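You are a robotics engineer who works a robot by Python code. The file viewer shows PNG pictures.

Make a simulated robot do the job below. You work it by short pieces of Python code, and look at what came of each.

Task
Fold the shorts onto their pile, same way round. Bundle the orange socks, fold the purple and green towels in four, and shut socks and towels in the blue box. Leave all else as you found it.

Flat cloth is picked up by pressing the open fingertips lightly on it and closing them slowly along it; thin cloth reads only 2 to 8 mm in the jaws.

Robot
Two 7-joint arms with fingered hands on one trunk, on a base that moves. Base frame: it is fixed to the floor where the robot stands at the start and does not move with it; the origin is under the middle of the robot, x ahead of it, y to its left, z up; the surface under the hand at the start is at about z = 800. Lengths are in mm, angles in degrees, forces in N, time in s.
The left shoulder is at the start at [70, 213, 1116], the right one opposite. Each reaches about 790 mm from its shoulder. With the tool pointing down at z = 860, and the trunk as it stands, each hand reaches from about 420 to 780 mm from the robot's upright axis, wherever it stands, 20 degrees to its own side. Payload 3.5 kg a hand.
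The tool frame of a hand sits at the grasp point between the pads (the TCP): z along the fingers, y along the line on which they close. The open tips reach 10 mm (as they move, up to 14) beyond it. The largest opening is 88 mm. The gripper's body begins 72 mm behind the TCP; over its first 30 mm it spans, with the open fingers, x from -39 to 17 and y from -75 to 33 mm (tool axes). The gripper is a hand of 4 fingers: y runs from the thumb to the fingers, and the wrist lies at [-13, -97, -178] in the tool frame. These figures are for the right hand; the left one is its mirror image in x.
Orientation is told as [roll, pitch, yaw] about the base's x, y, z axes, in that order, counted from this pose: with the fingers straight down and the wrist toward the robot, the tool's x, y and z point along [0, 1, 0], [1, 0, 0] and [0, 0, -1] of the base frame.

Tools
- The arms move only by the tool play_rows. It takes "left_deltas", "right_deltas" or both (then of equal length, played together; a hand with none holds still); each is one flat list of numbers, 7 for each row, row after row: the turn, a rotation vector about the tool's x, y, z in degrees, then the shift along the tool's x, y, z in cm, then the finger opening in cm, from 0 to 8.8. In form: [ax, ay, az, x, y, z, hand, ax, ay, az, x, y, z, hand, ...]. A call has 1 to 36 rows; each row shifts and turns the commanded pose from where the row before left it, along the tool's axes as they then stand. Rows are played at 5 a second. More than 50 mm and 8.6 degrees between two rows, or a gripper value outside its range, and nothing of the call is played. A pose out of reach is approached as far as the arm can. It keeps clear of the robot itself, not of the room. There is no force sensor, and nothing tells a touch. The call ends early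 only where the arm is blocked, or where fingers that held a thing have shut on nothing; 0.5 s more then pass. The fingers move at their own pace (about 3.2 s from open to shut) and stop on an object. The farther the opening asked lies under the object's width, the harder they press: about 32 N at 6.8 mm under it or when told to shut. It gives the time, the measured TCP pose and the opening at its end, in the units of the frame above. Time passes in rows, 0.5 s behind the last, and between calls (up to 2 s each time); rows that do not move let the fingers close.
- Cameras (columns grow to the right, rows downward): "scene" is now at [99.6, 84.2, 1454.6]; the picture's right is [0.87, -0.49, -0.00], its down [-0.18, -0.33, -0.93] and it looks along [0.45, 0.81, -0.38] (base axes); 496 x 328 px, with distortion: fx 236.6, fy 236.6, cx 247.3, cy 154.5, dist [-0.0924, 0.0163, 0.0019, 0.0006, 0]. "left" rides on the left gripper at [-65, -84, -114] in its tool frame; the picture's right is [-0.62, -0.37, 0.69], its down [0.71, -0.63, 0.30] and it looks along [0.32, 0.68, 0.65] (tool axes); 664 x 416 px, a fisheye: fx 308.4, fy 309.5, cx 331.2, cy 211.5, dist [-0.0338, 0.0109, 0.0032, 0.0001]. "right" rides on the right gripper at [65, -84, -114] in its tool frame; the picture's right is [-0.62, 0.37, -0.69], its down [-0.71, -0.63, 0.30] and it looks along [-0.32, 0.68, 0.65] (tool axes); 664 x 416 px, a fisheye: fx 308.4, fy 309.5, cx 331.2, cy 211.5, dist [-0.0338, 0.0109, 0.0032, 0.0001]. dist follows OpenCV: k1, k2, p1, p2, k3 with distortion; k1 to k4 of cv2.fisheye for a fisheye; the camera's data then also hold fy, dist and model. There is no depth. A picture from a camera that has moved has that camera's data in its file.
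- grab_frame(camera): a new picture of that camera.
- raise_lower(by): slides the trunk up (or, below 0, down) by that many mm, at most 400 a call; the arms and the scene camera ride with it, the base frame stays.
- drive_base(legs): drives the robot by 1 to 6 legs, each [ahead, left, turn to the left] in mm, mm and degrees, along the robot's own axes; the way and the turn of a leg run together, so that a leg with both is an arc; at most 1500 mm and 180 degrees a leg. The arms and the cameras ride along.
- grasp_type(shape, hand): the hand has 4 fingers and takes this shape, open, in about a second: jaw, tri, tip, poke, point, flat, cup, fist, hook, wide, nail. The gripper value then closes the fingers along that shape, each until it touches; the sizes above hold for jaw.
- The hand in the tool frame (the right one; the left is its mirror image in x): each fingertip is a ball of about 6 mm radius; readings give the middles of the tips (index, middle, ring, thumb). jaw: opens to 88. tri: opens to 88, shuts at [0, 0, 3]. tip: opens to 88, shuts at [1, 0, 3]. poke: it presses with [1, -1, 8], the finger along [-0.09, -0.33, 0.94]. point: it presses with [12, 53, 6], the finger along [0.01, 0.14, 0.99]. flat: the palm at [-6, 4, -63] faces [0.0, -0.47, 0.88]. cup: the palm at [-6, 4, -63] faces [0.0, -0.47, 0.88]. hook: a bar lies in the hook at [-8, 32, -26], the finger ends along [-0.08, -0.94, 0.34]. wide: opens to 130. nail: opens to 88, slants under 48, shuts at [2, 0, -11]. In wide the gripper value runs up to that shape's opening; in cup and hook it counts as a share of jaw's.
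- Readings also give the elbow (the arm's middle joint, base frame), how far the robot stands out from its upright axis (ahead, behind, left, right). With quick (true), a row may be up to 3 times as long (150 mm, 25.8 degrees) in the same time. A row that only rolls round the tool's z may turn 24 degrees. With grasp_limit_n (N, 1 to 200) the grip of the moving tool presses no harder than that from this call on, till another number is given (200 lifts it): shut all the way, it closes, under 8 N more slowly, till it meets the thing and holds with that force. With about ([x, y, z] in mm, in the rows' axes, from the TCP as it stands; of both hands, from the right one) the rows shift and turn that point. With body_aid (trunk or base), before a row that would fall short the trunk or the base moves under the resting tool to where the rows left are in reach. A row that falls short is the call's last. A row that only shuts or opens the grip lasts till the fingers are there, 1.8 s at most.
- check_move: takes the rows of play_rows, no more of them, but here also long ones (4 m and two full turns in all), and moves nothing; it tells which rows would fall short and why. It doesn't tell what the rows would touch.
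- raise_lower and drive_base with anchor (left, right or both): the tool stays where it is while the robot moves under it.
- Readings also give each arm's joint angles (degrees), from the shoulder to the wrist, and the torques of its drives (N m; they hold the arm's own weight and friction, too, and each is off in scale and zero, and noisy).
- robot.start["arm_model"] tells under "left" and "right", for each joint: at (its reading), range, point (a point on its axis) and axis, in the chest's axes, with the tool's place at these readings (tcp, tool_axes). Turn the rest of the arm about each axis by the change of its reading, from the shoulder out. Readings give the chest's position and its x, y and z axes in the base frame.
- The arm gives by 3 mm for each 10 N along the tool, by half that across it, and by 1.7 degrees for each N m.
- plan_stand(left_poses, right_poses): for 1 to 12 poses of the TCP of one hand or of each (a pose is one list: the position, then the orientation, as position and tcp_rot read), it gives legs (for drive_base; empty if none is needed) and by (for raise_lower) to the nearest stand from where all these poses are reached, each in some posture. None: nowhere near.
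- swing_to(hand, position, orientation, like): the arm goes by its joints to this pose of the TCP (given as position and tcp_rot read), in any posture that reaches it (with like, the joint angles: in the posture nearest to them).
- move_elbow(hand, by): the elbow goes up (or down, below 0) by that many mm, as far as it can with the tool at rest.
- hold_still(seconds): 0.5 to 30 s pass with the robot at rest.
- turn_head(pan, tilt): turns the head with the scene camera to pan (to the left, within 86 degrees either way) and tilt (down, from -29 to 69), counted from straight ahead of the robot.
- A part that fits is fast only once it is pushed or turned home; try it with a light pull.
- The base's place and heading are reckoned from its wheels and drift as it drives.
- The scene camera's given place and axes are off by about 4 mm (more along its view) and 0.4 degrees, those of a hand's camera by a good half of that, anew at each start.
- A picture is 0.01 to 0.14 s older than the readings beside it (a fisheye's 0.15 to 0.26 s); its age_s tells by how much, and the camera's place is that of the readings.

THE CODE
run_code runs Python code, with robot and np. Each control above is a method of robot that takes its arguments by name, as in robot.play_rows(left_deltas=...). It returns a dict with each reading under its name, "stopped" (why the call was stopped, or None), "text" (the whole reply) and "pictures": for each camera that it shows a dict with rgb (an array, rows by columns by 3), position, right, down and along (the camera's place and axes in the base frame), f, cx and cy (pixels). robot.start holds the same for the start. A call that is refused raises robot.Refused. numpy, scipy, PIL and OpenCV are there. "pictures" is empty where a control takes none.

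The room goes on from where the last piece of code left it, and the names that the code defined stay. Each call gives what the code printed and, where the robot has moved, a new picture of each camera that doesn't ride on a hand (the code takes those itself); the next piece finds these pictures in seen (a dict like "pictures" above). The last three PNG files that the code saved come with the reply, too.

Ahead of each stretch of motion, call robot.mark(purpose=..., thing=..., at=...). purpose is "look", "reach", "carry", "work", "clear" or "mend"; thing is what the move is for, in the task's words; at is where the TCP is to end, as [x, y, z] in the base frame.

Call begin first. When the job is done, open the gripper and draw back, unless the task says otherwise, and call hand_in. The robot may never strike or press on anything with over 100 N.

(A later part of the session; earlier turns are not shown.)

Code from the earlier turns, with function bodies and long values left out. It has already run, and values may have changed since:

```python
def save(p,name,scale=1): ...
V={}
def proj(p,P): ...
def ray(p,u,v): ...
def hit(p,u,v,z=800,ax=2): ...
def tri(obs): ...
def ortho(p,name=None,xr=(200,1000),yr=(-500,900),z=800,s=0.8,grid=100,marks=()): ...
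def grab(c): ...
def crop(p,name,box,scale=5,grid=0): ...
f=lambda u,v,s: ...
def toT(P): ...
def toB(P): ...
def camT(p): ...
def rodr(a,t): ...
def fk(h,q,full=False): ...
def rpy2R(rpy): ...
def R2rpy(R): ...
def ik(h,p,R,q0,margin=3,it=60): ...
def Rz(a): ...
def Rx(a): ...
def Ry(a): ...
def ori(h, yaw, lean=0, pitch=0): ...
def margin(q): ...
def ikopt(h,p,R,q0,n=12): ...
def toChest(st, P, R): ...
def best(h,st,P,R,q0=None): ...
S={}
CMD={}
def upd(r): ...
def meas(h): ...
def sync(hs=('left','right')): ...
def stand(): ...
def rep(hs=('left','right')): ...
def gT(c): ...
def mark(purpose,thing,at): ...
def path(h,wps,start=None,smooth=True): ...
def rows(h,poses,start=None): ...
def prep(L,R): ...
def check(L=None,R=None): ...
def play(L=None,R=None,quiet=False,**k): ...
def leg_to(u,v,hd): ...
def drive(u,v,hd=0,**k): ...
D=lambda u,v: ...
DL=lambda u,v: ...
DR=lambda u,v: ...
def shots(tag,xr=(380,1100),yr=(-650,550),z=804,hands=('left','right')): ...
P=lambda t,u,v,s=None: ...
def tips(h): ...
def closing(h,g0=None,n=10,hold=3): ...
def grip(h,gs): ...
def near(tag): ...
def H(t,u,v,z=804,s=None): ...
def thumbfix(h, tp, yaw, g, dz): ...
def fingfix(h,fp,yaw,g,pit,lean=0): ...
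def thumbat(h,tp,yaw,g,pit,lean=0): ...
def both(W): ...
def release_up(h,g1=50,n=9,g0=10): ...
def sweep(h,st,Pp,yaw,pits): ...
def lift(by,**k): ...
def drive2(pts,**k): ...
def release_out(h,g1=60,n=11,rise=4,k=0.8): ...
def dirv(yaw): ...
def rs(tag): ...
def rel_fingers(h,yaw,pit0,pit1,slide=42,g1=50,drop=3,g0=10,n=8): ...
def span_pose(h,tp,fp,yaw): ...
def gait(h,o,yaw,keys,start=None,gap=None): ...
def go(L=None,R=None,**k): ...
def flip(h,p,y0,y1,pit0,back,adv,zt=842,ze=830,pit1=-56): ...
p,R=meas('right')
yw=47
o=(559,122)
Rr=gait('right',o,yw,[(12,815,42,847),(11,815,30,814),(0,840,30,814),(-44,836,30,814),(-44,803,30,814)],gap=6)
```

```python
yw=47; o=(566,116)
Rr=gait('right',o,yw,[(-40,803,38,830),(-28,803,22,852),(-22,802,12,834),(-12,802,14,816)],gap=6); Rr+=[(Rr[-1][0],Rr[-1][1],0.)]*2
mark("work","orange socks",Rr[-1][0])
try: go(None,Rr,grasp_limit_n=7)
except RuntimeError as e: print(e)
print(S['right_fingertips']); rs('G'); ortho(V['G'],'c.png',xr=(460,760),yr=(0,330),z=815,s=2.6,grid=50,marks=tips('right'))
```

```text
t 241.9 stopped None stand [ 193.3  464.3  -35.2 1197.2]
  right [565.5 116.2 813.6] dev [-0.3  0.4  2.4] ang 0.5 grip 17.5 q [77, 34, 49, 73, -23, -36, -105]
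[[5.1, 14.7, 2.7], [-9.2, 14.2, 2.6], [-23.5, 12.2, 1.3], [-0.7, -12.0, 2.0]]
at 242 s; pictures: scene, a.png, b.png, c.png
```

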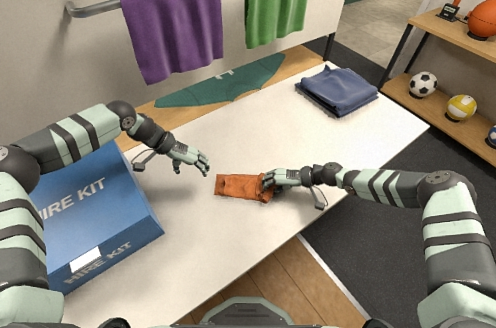

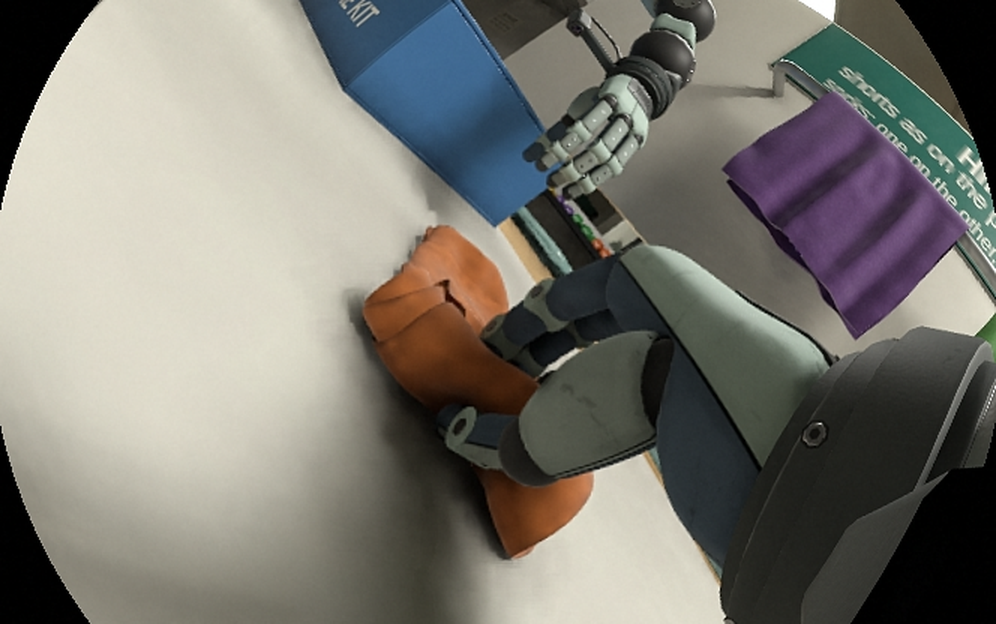

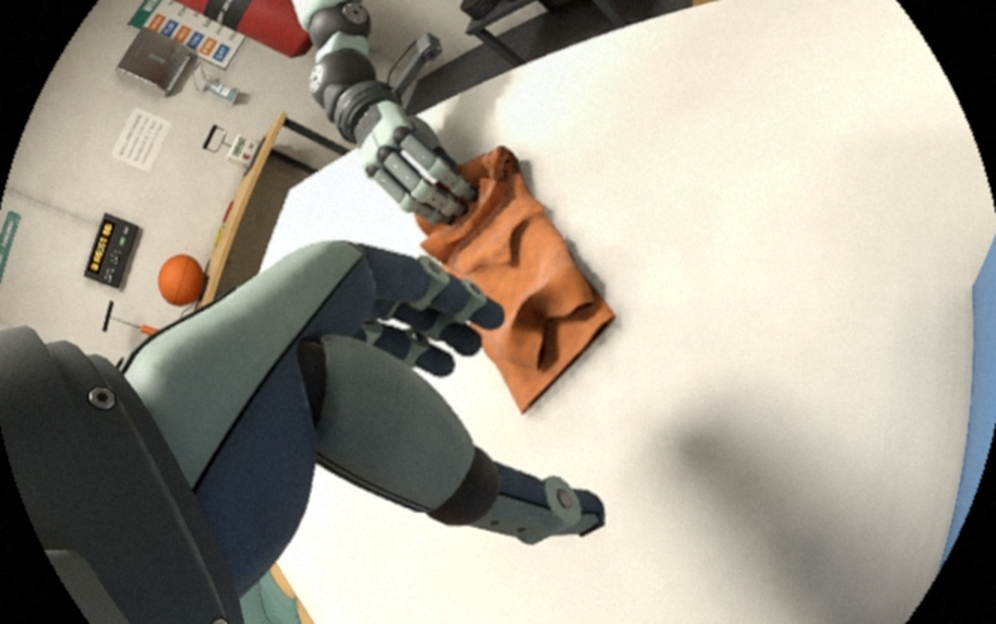

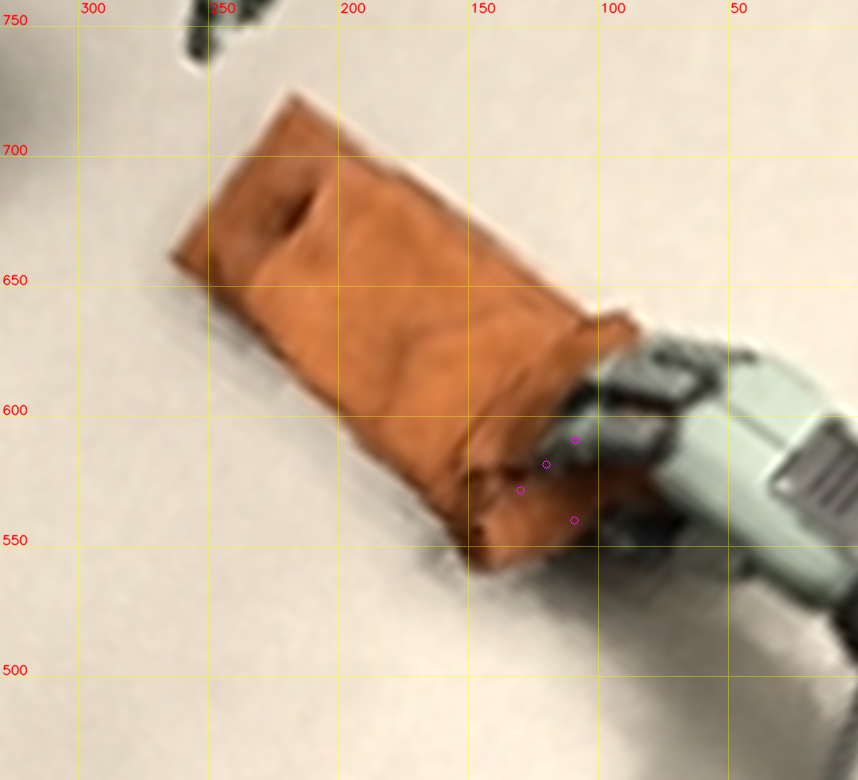

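```python
p=CMD['right'][0]
Rr=flip('right',p,47,52,28,78,48,zt=846,ze=834,pit1=-56)
mark("work","orange socks",Rr[-1][0]); go(None,Rr); print(S['right_fingertips']); rs('G'); ortho(V['Gr'],'c.png',xr=(440,740),yr=(-30,300),z=815,s=2.6,grid=50,marks=tips('right'))
```

```text
t 245.6 stopped None stand [ 193.3  464.3  -35.2 1197.8]
  right [544.3  96.1 836.2] dev [0.5 0.9 2.2] ang 0.5 grip 16.9 q [102, -22, 19, 64, 42, -39, -88]
[[4.2, 11.6, 3.2], [-8.2, 12.9, 1.6], [-24.1, 9.9, 1.0], [1.3, -11.0, 1.1]]
at 246 s; pictures: scene, a.png, b.png, c.png
```

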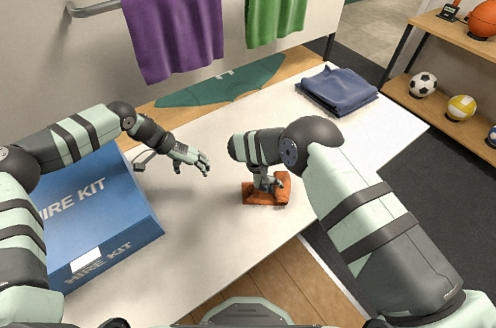

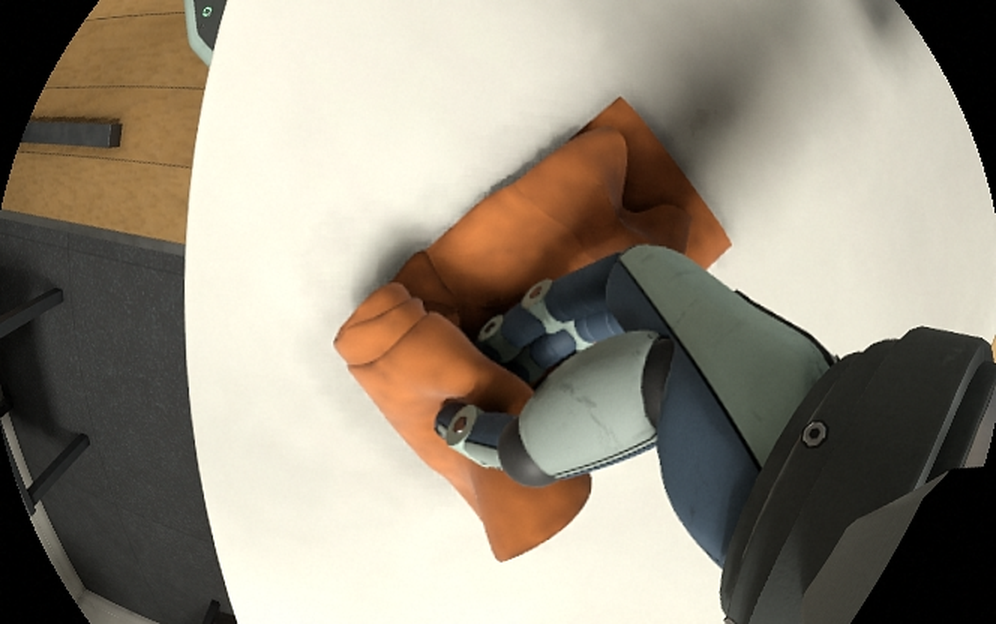

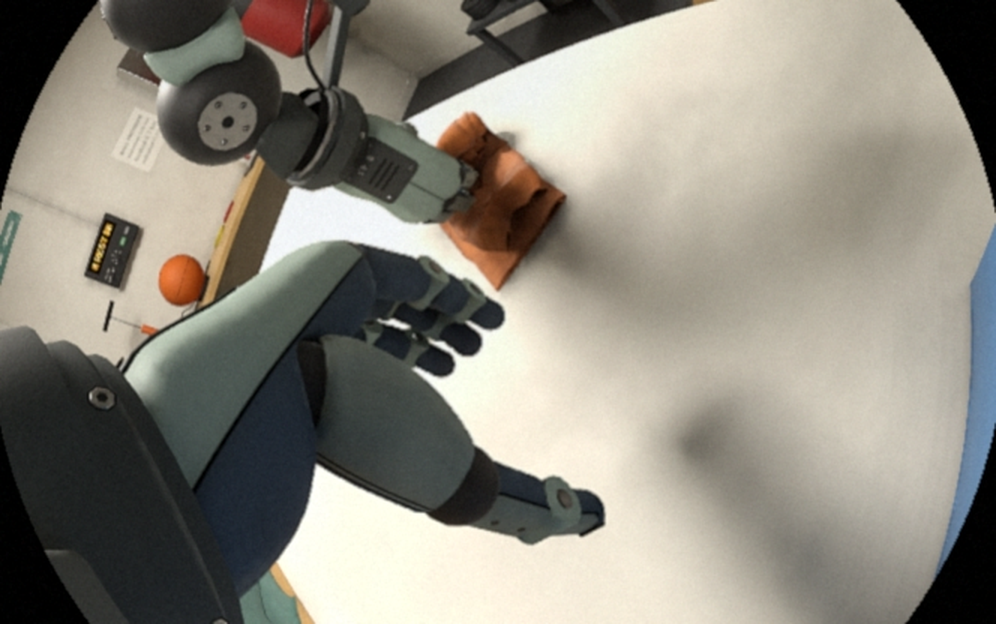

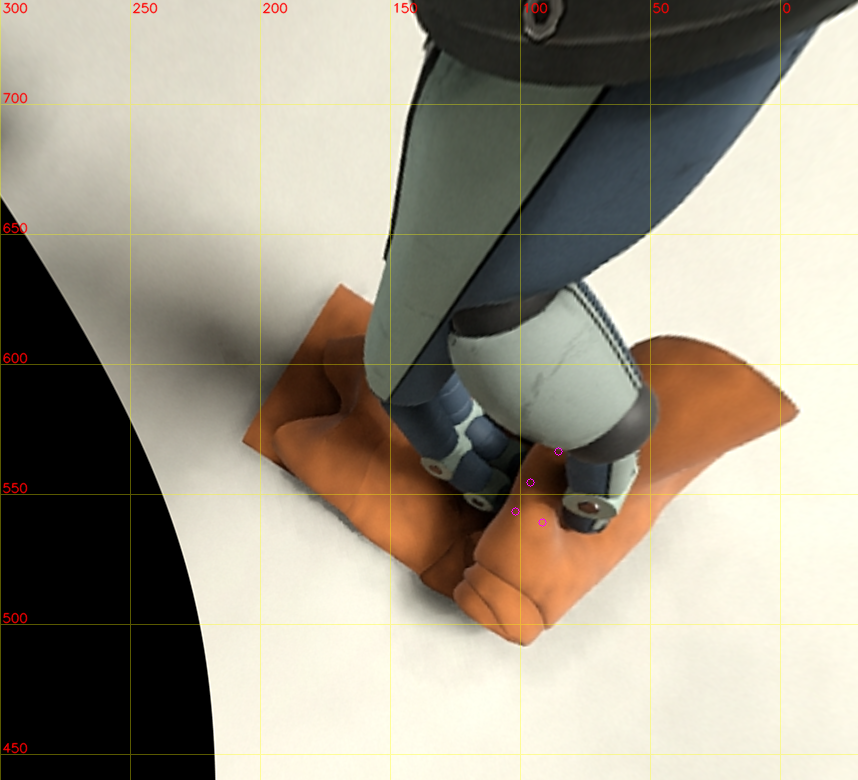

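```python
yw=56; o=(544,96)
Rr=gait('right',o,yw,[(4,832,30,818),(16,815,66,821),(16,815,62,850)],gap=11)
mark("work","orange socks",Rr[-1][0]); go(None,Rr); print(S['right_fingertips']); rs('G'); ortho(V['G'],'c.png',xr=(440,740),yr=(-30,300),z=820,s=2.6,grid=50,marks=tips('right'))
```

```text
t 249.1 stopped None stand [ 193.3  464.3  -35.2 1196.5]
  right [564.7 125.5 839.4] dev [-0.2 -1.5  4.9] ang 0.2 grip 43.7 q [73, 33, 54, 66, -27, -51, -104]
[[4.3, 29.2, 3.1], [-9.3, 28.9, 4.0], [-23.8, 28.6, 0.3], [0.0, -27.6, 2.8]]
at 249 s; pictures: scene, a.png, b.png, c.png
```

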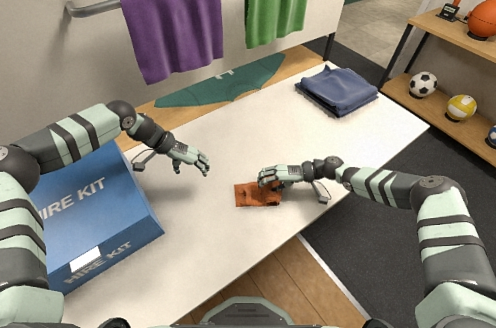

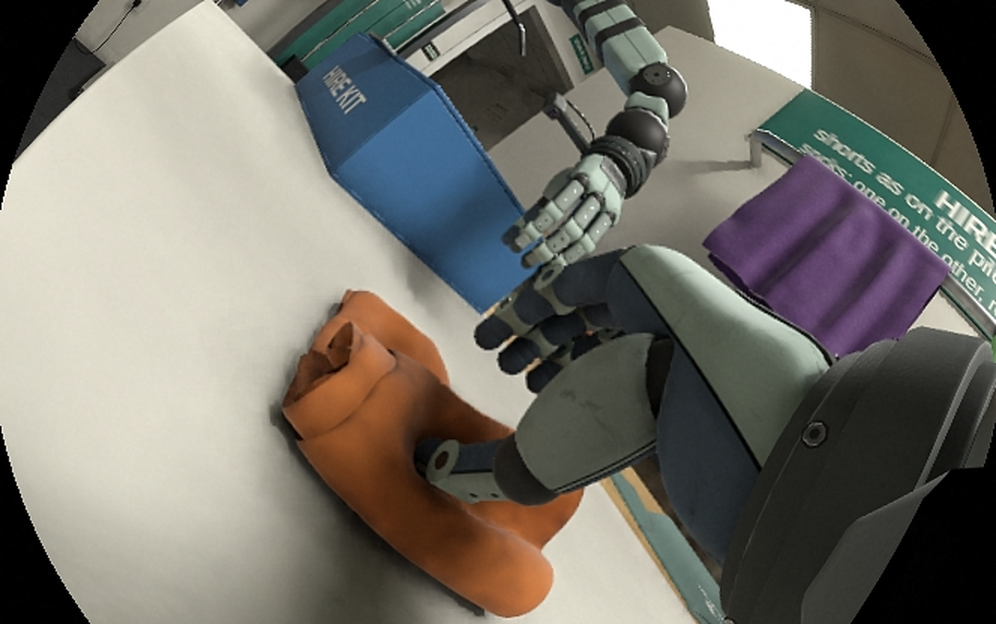

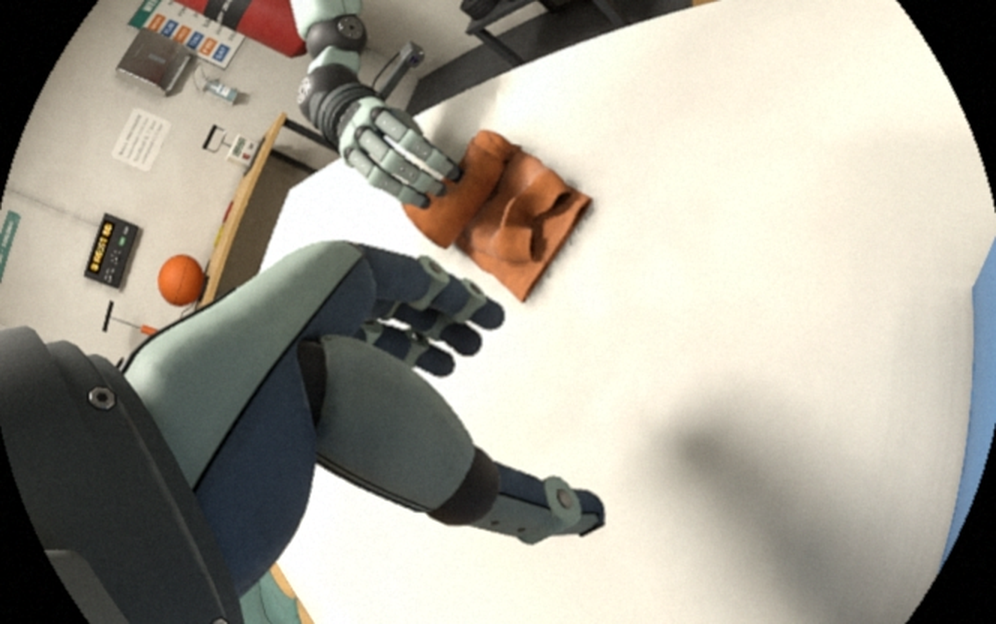

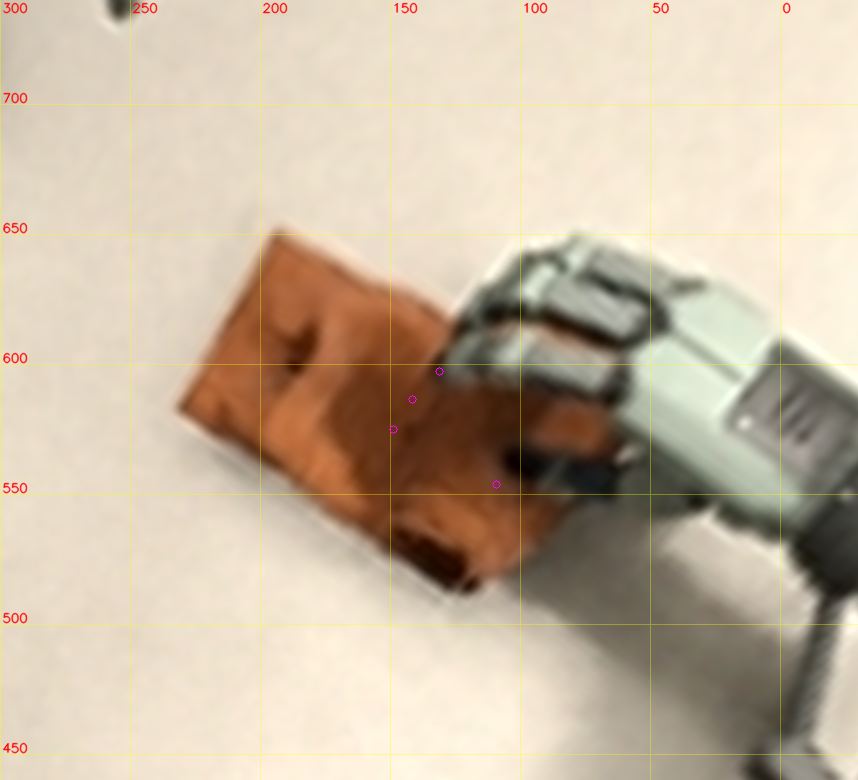

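```python
yw=57
Rr=gait('right',o,yw,[(6,852,52,866),(-40,842,26,866)],gap=6)
mark("work","orange socks",Rr[-1][0]); go(None,Rr); rs('G'); ortho(V['G'],'c.png',xr=(440,740),yr=(-30,300),z=820,s=2.6,grid=50,marks=tips('right'))
```

```text
t 251.9 stopped None stand [ 193.3  464.3  -35.2 1195.7]
  right [540.   90.2 857.9] dev [0.3 0.8 1.6] ang 0.1 grip 59.9 q [93, 35, 40, 80, -13, -43, -107]
at 252 s; pictures: scene, a.png, b.png, c.png
```

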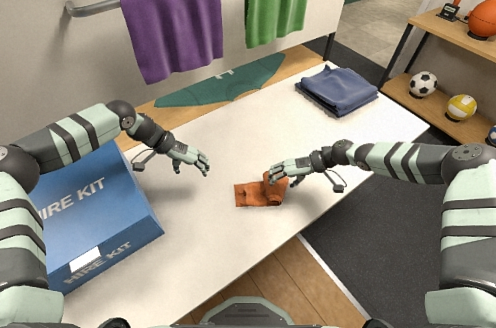

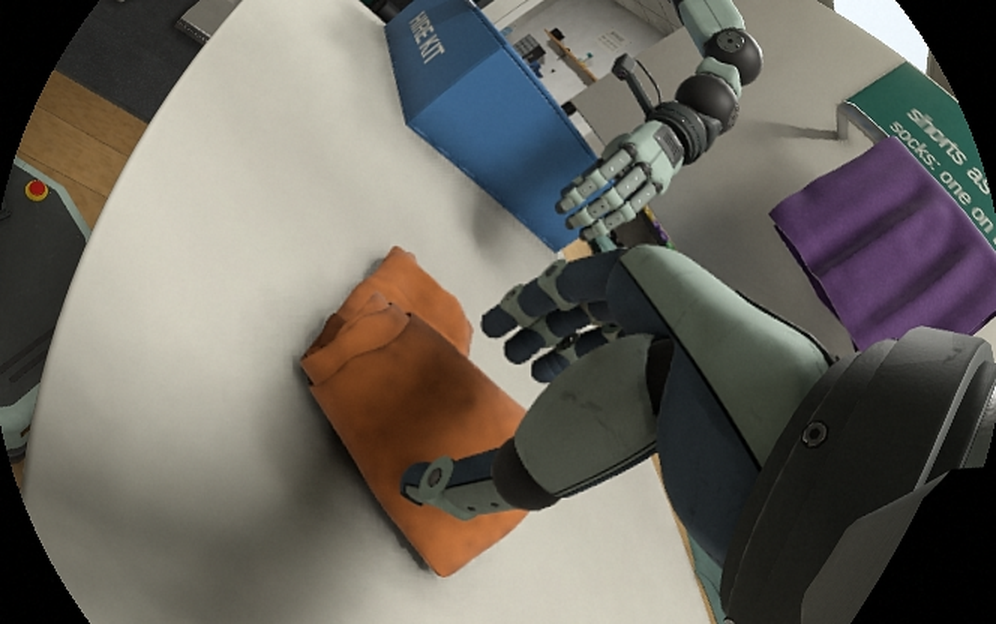

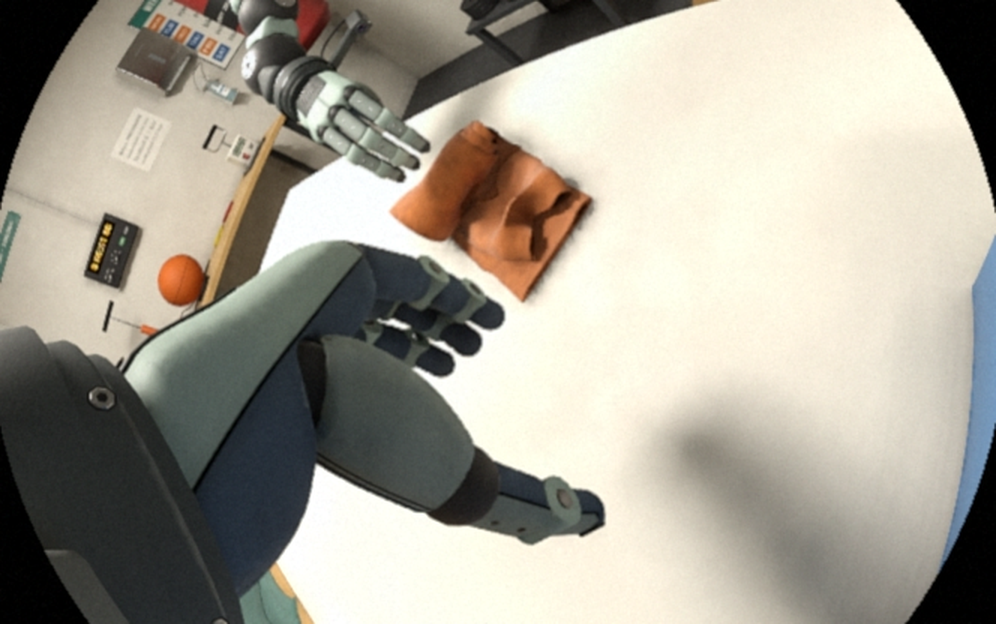

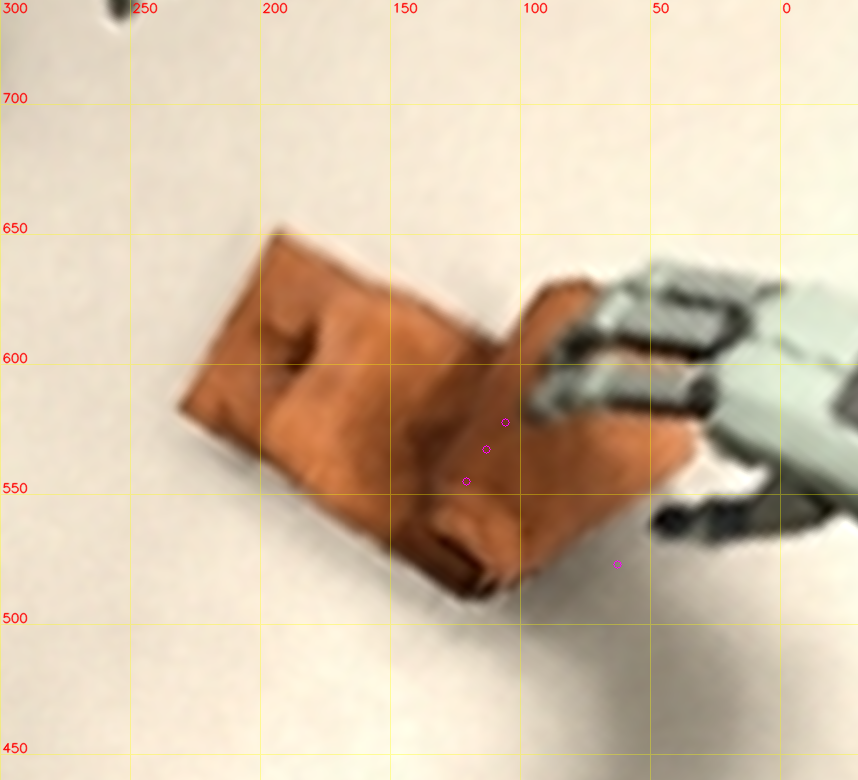

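```python
yw=55; o=(548,93)
Rr=gait('right',o,yw,[(-34,803,18,854),(-22,802,14,835),(-12,802,15,818)],gap=6); Rr+=[(Rr[-1][0],Rr[-1][1],0.)]*2
mark("work","orange socks",Rr[-1][0])
try: go(None,Rr,grasp_limit_n=7)
except RuntimeError as e: print(e)
print(S['right_fingertips'])
p=CMD['right'][0]
Rr=flip('right',p,55,58,31,55,56,zt=848,ze=836,pit1=-56)
go(None,Rr); print(S['right_fingertips']); rs('G'); ortho(V['Gr'],'c.png',xr=(440,740),yr=(-30,300),z=805,s=2.6,grid=50,marks=tips('right'))
```

```text
t 255.7 stopped None stand [ 193.3  464.3  -35.2 1195.9]
  right [548.4  93.4 816.7] dev [0.3 0.3 4.6] ang 0.2 grip 15.8 q [74, 34, 50, 63, -26, -52, -104]
[[4.5, 12.5, 2.8], [-9.9, 14.1, 3.3], [-23.1, 10.2, 1.4], [0.4, -11.4, 0.9]]
t 259.8 stopped None stand [ 193.2  464.3  -35.2 1196.9]
  right [548.5  96.2 838.1] dev [1.  1.5 2.1] ang 0.3 grip 12.2 q [103, -23, 20, 66, 42, -36, -92]
[[5.3, 10.4, 2.2], [-9.0, 9.8, 3.0], [-22.4, 7.5, 1.1], [0.2, -10.7, 3.1]]
at 260 s; pictures: scene, a.png, b.png, c.png
```

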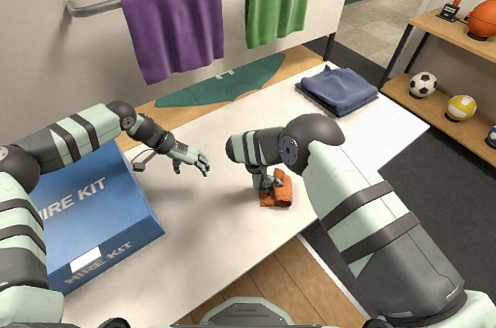

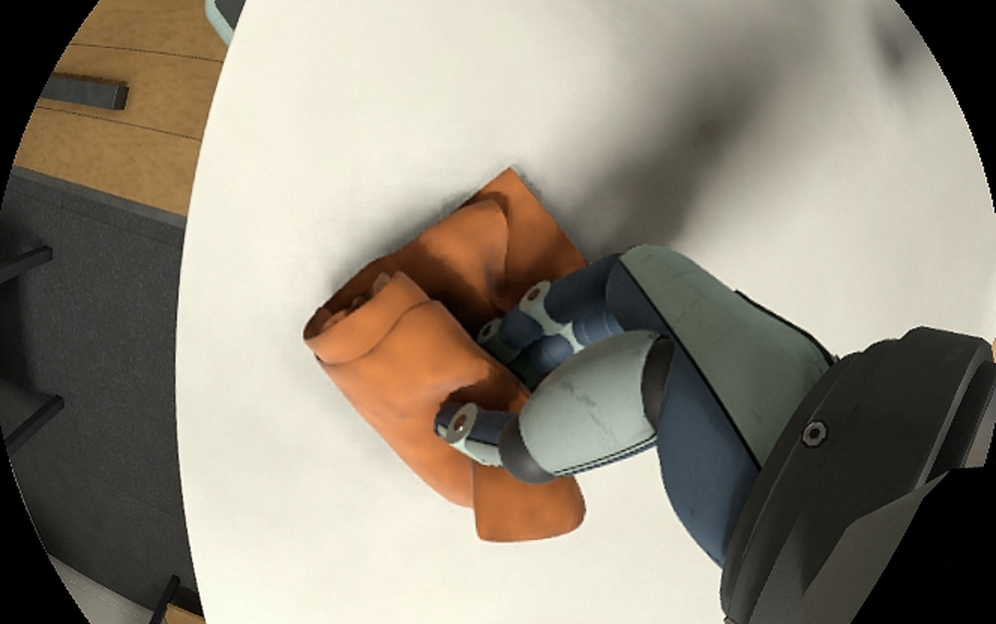

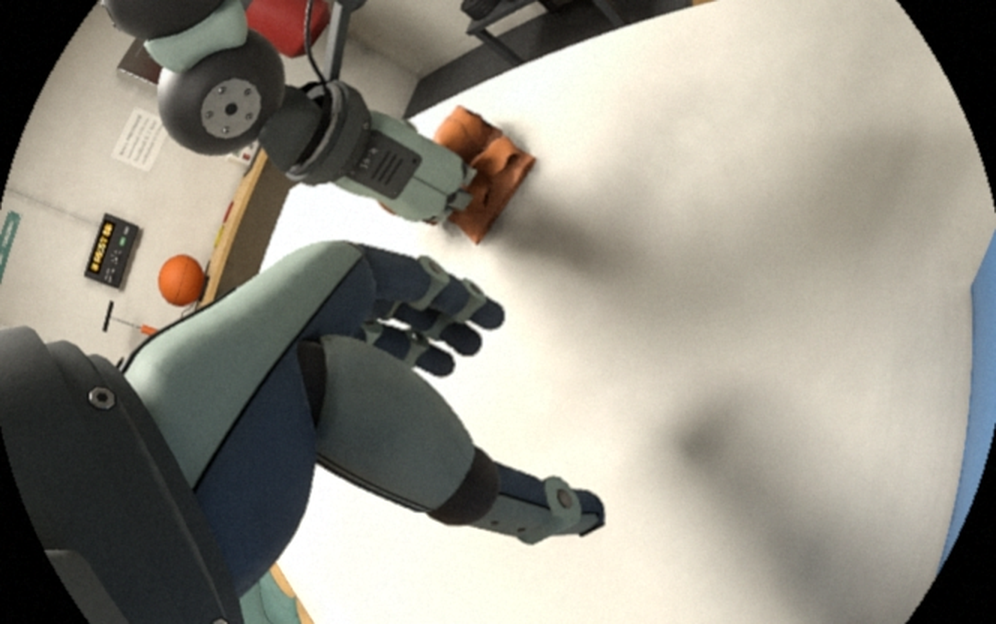

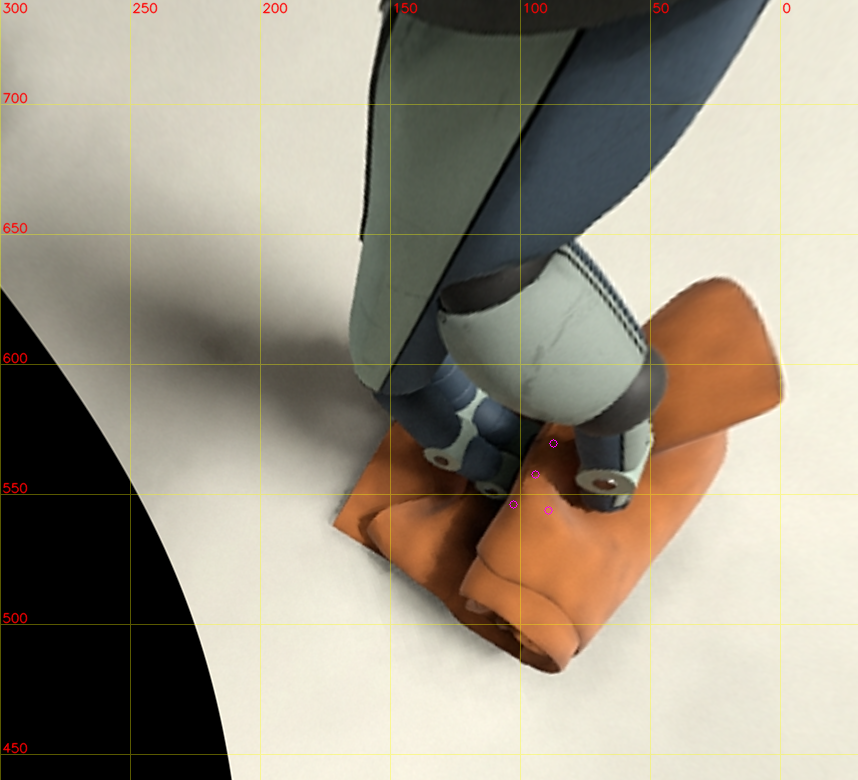

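```python
yw=57; p=CMD['right'][0]; p2=p+dirv(yw)*20+[0,0,-1]
Rr=path('right',[(4,p2,ori('right',yw,0,-50),0)]); o=p2[:2]
Rr+=gait('right',o,yw,[(-2,832,28,820),(4,817,58,824),(4,817,56,850),(0,856,56,868)],start=Rr[-1],gap=9)
mark("work","orange socks",Rr[-1][0]); go(None,Rr); rs('G'); ortho(V['G'],'c.png',xr=(440,740),yr=(-30,300),z=820,s=2.6,grid=50,marks=tips('right'))
```

```text
t 264.6 stopped None stand [ 193.3  464.3  -35.2 1197.7]
  right [573.6 135.8 866.7] dev [0.3 1.2 2.3] ang 0.3 grip 44.8 q [97, 27, 42, 84, -3, -33, -104]
at 265 s; pictures: scene, a.png, b.png, c.png
```

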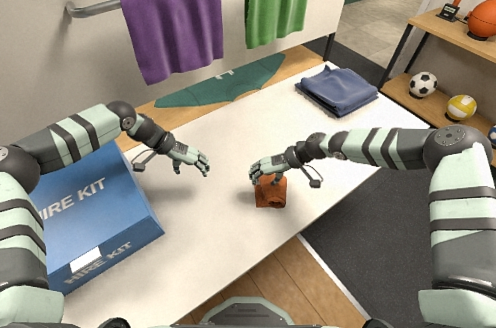

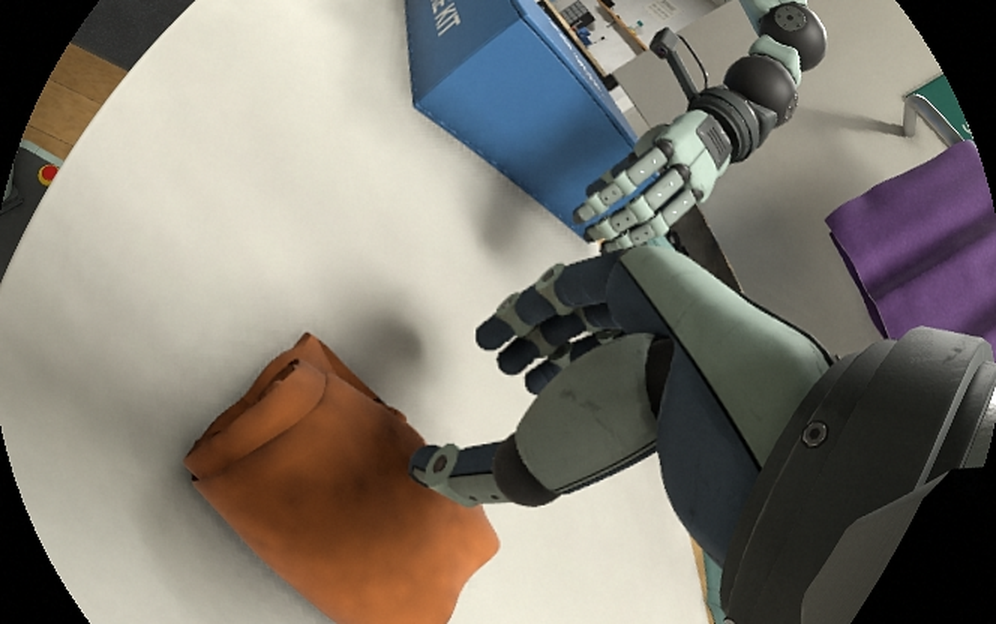

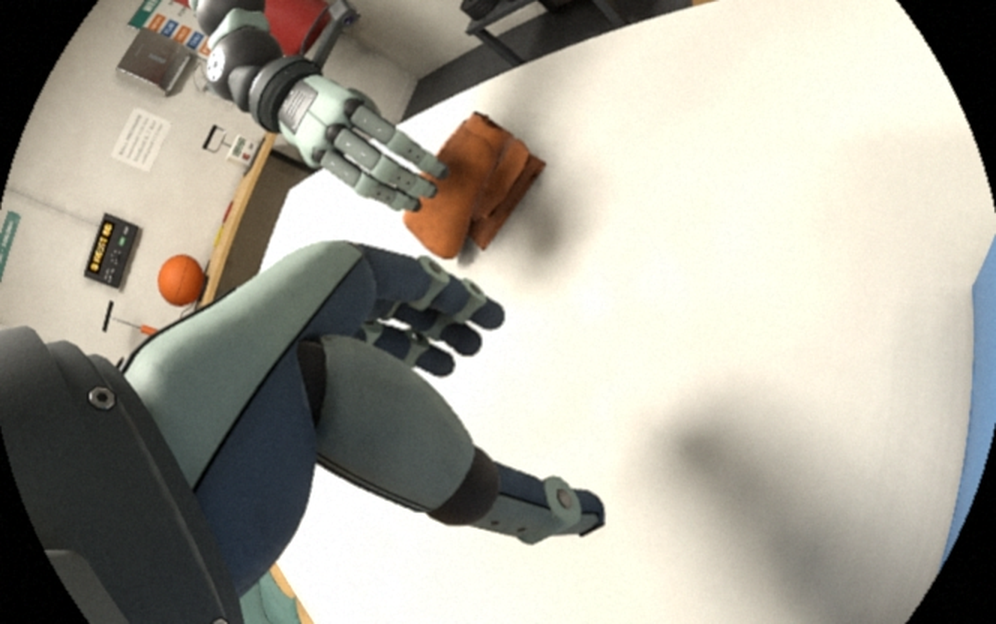

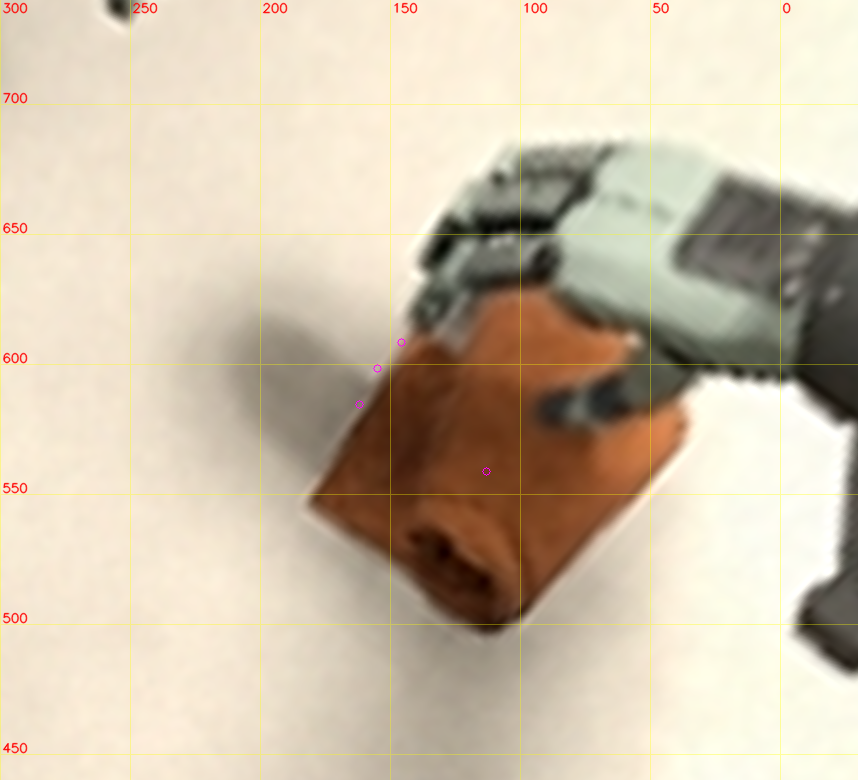

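```python
import inspect
shots('a0')
rep()
```

```text
t 264.6 stopped None stand [ 193.3  464.3  -35.2 1197.7]
  left [715.9 300.7 892.9] dev [-0.9  0.4 -1.1] ang 0.1 grip 71.3 q [91, 41, 74, 78, 50, -32, -135]
  right [573.6 135.8 866.7] dev [0.3 1.2 2.3] ang 0.3 grip 44.8 q [97, 27, 42, 84, -3, -33, -104]
at 265 s; pictures: a.png, b.png, c.png
```

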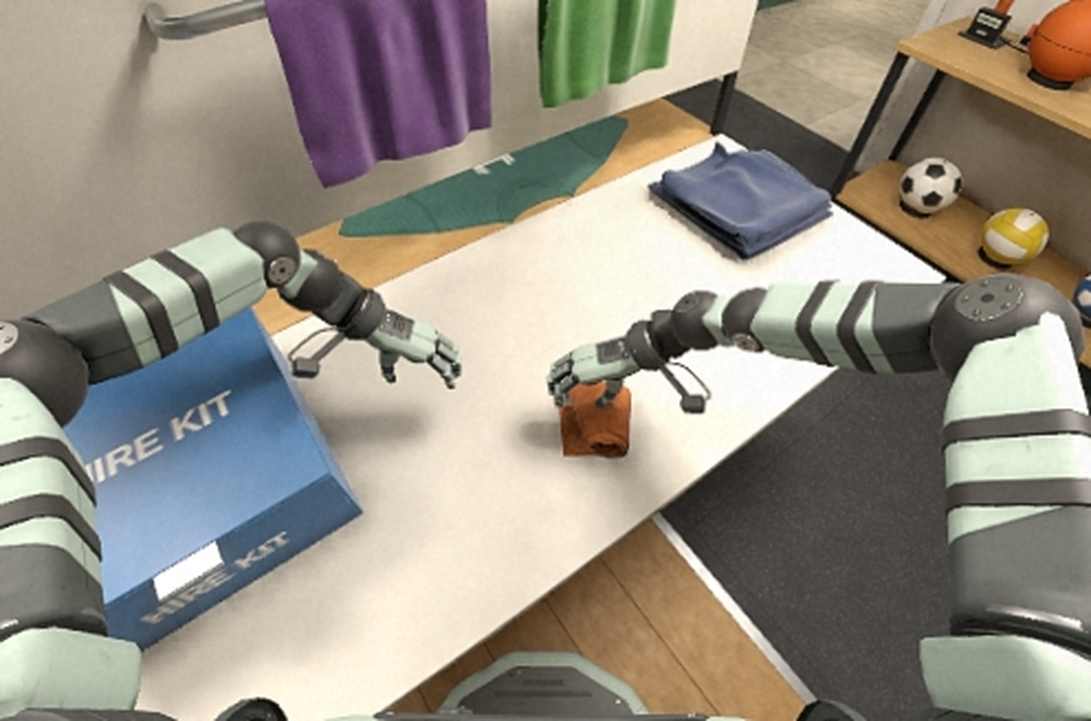

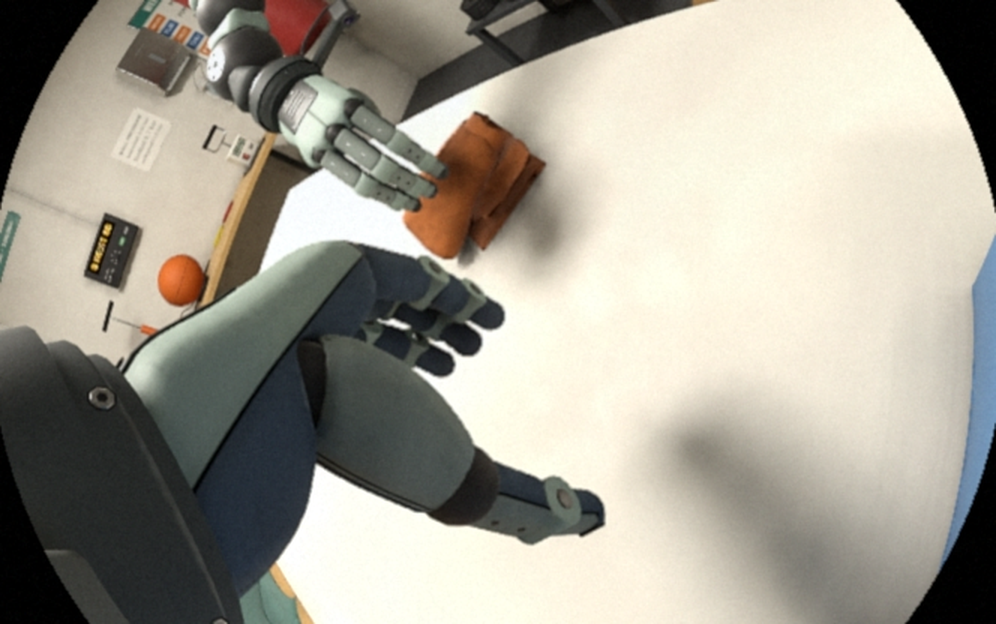

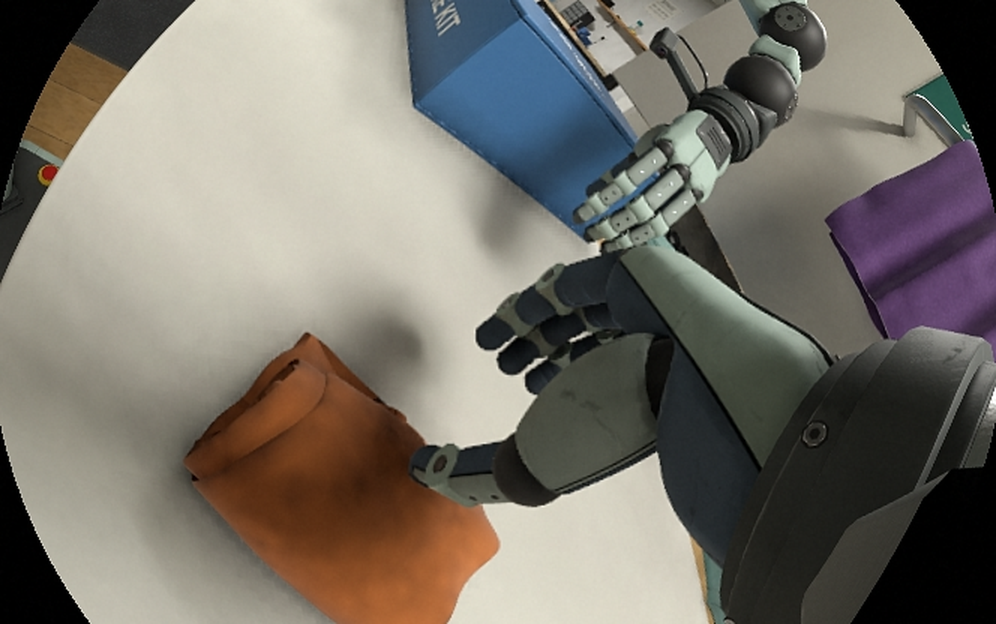

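```python
crop(V['a0'],'a.png',(20,130,180,310),6,grid=20)
crop(V['a0r'],'b.png',(250,0,470,170),5,grid=20)
print([k for k in V.keys()])
print(S.keys())
```

```text
['a', 'l0', 'r0', 'b', 's0', 'c', 'd', 'dl', 'dr', 'e', 'el', 'er', 'e2', 'e2l', 'e2r', 'e3l', 'e3r', 'e4l', 'e4r', 'e5l', 'e5r', 'e6l', 'e6r', 'f', 'fl', 'fr', 'g', 'gl', 'gr', 'h', 'hl', 'hr', 'i', 'il', 'ir', 'jr', 'j', 'jl', 'kr', 'k', 'm', 'ml', 'mr', 'n', 'nl', 'nr', 'o', 'ol', 'or', 'p', 'pl', 'pr', 'ql', 'qr', 'r', 'rl', 'rr', 's', 'sl', 'sr', 't', 'tl', 'tr', 'u', 'ul', 'ur', 'v', 'vl', 'vr', 'w', 'wl', 'wr', 'x', 'xl', 'xr', 'y', 'yl', 'yr', 'zl', 'zr', 'A', 'Al', 'Ar', 'B', 'Bl', 'Br', 'C', 'Cl', 'Cr', 'D', 'Dl', 'Dr', 'E', 'El', 'Er', 'F', 'Fl', 'Fr', 'G', 'Gr', 'Gl', 'a0', 'a0l', 'a0r']
dict_keys(['stopped', 'text', 'time', 'left_position', 'left_tcp_rot', 'left_grip_width', 'left_shape', 'left_fingertips', 'left_joint angles', 'left_joint torques', 'left_elbow', 'right_position', 'right_tcp_rot', 'right_grip_width', 'right_shape', 'right_fingertips', 'right_joint angles', 'right_joint torques', 'right_elbow', "right joints allow a turn about the tool's z of", 'trunk travel left (down, up)', 'robot x, y, heading', 'stands out', 'chest position', 'chest axes', 'head pan, tilt'])
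at 265 s; pictures: a.png, b.png
```

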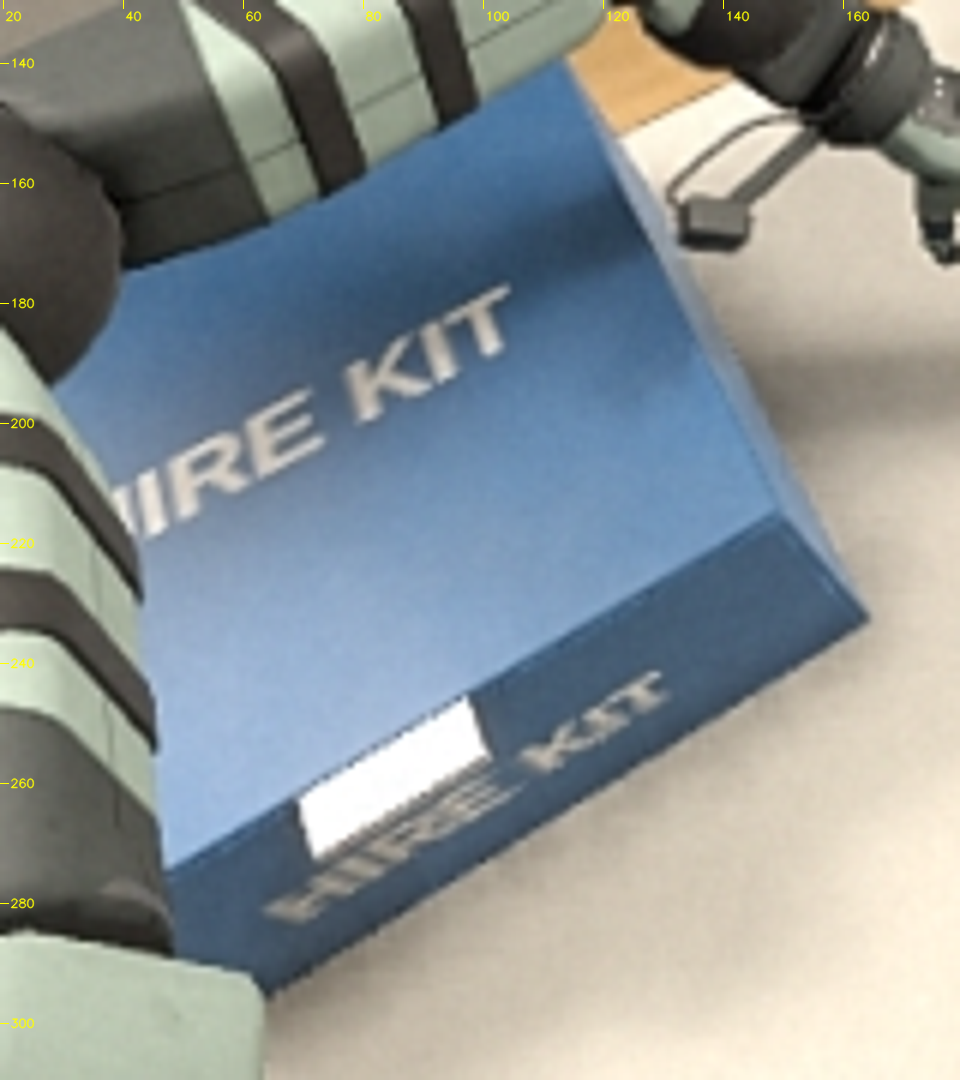

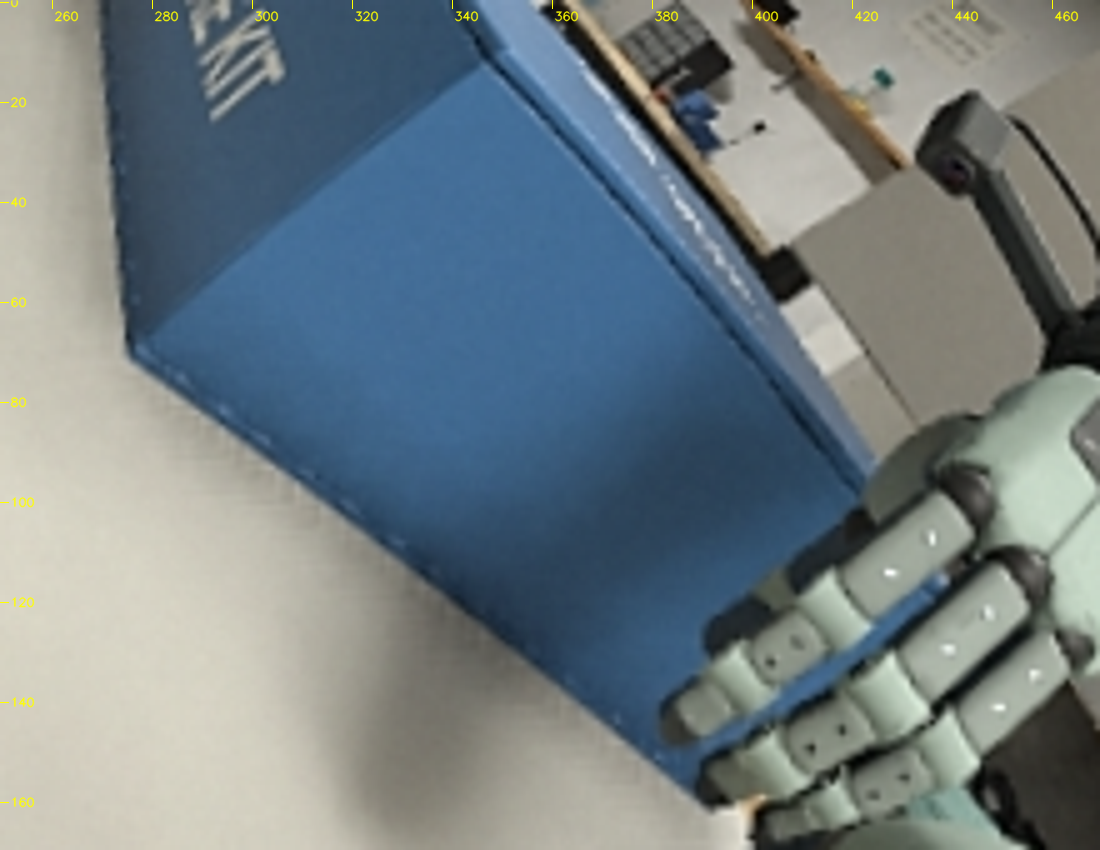

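```python
s_=lambda x,y:(V['a0'],20+x/6-.5,130+y/6-.5); r_=lambda x,y:(V['a0r'],250+x/5-.5,y/5-.5)
print('FRB',tri([s_(868,617),r_(128,355)]),hit(*s_(868,617),800),hit(*r_(128,355),800))
print('FRT',tri([s_(777,510),r_(497,50)]))
print('BRT',tri([s_(565,58),r_(945,578)]), hit(*r_(712,808),800))
for z in (935,940,945):
    print(z,[hit(*s_(*q),z).round() for q in [(298,798),(468,697),(492,752),(312,858),(777,510),(167,868),(565,58)]])
print(hit(*s_(270,997),800))
save(V['a'],'a.png',2.2); save(V['b'],'b.png',2.2); save(V['l0'],'c.png',1.5)
print(V['a']['position'],V['b']['position'],V['l0']['position'])
```

```text
FRB (array([635.4, 450.6, 802.6]), [6.7, 6.7]) [643.9 449.6 800. ] [629.3 451.7 800. ]
FRT (array([636.2, 452.6, 933.4]), [6.4, 6.4])
BRT (array([926.1, 460.7, 943.4]), [16.9, 16.9]) [950.5 460.9 800. ]
935 [array([637., 656., 935.]), array([638., 586., 935.]), array([611., 584., 935.]), array([611., 656., 935.]), array([642., 451., 935.]), array([639., 707., 935.]), array([957., 453., 935.])]
940 [array([634., 653., 940.]), array([635., 584., 940.]), array([608., 582., 940.]), array([608., 653., 940.]), array([639., 450., 940.]), array([636., 704., 940.]), array([951., 452., 940.])]
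945 [array([631., 651., 945.]), array([632., 583., 945.]), array([605., 580., 945.]), array([605., 651., 945.]), array([636., 449., 945.]), array([633., 701., 945.]), array([945., 451., 945.])]
[634.9 752.  800. ]
[ 147.    18.6 1466.2] [ 127.8   17.8 1409. ] [ 305.4  346.2 1166.6]
at 265 s; pictures: a.png, b.png, c.png
```

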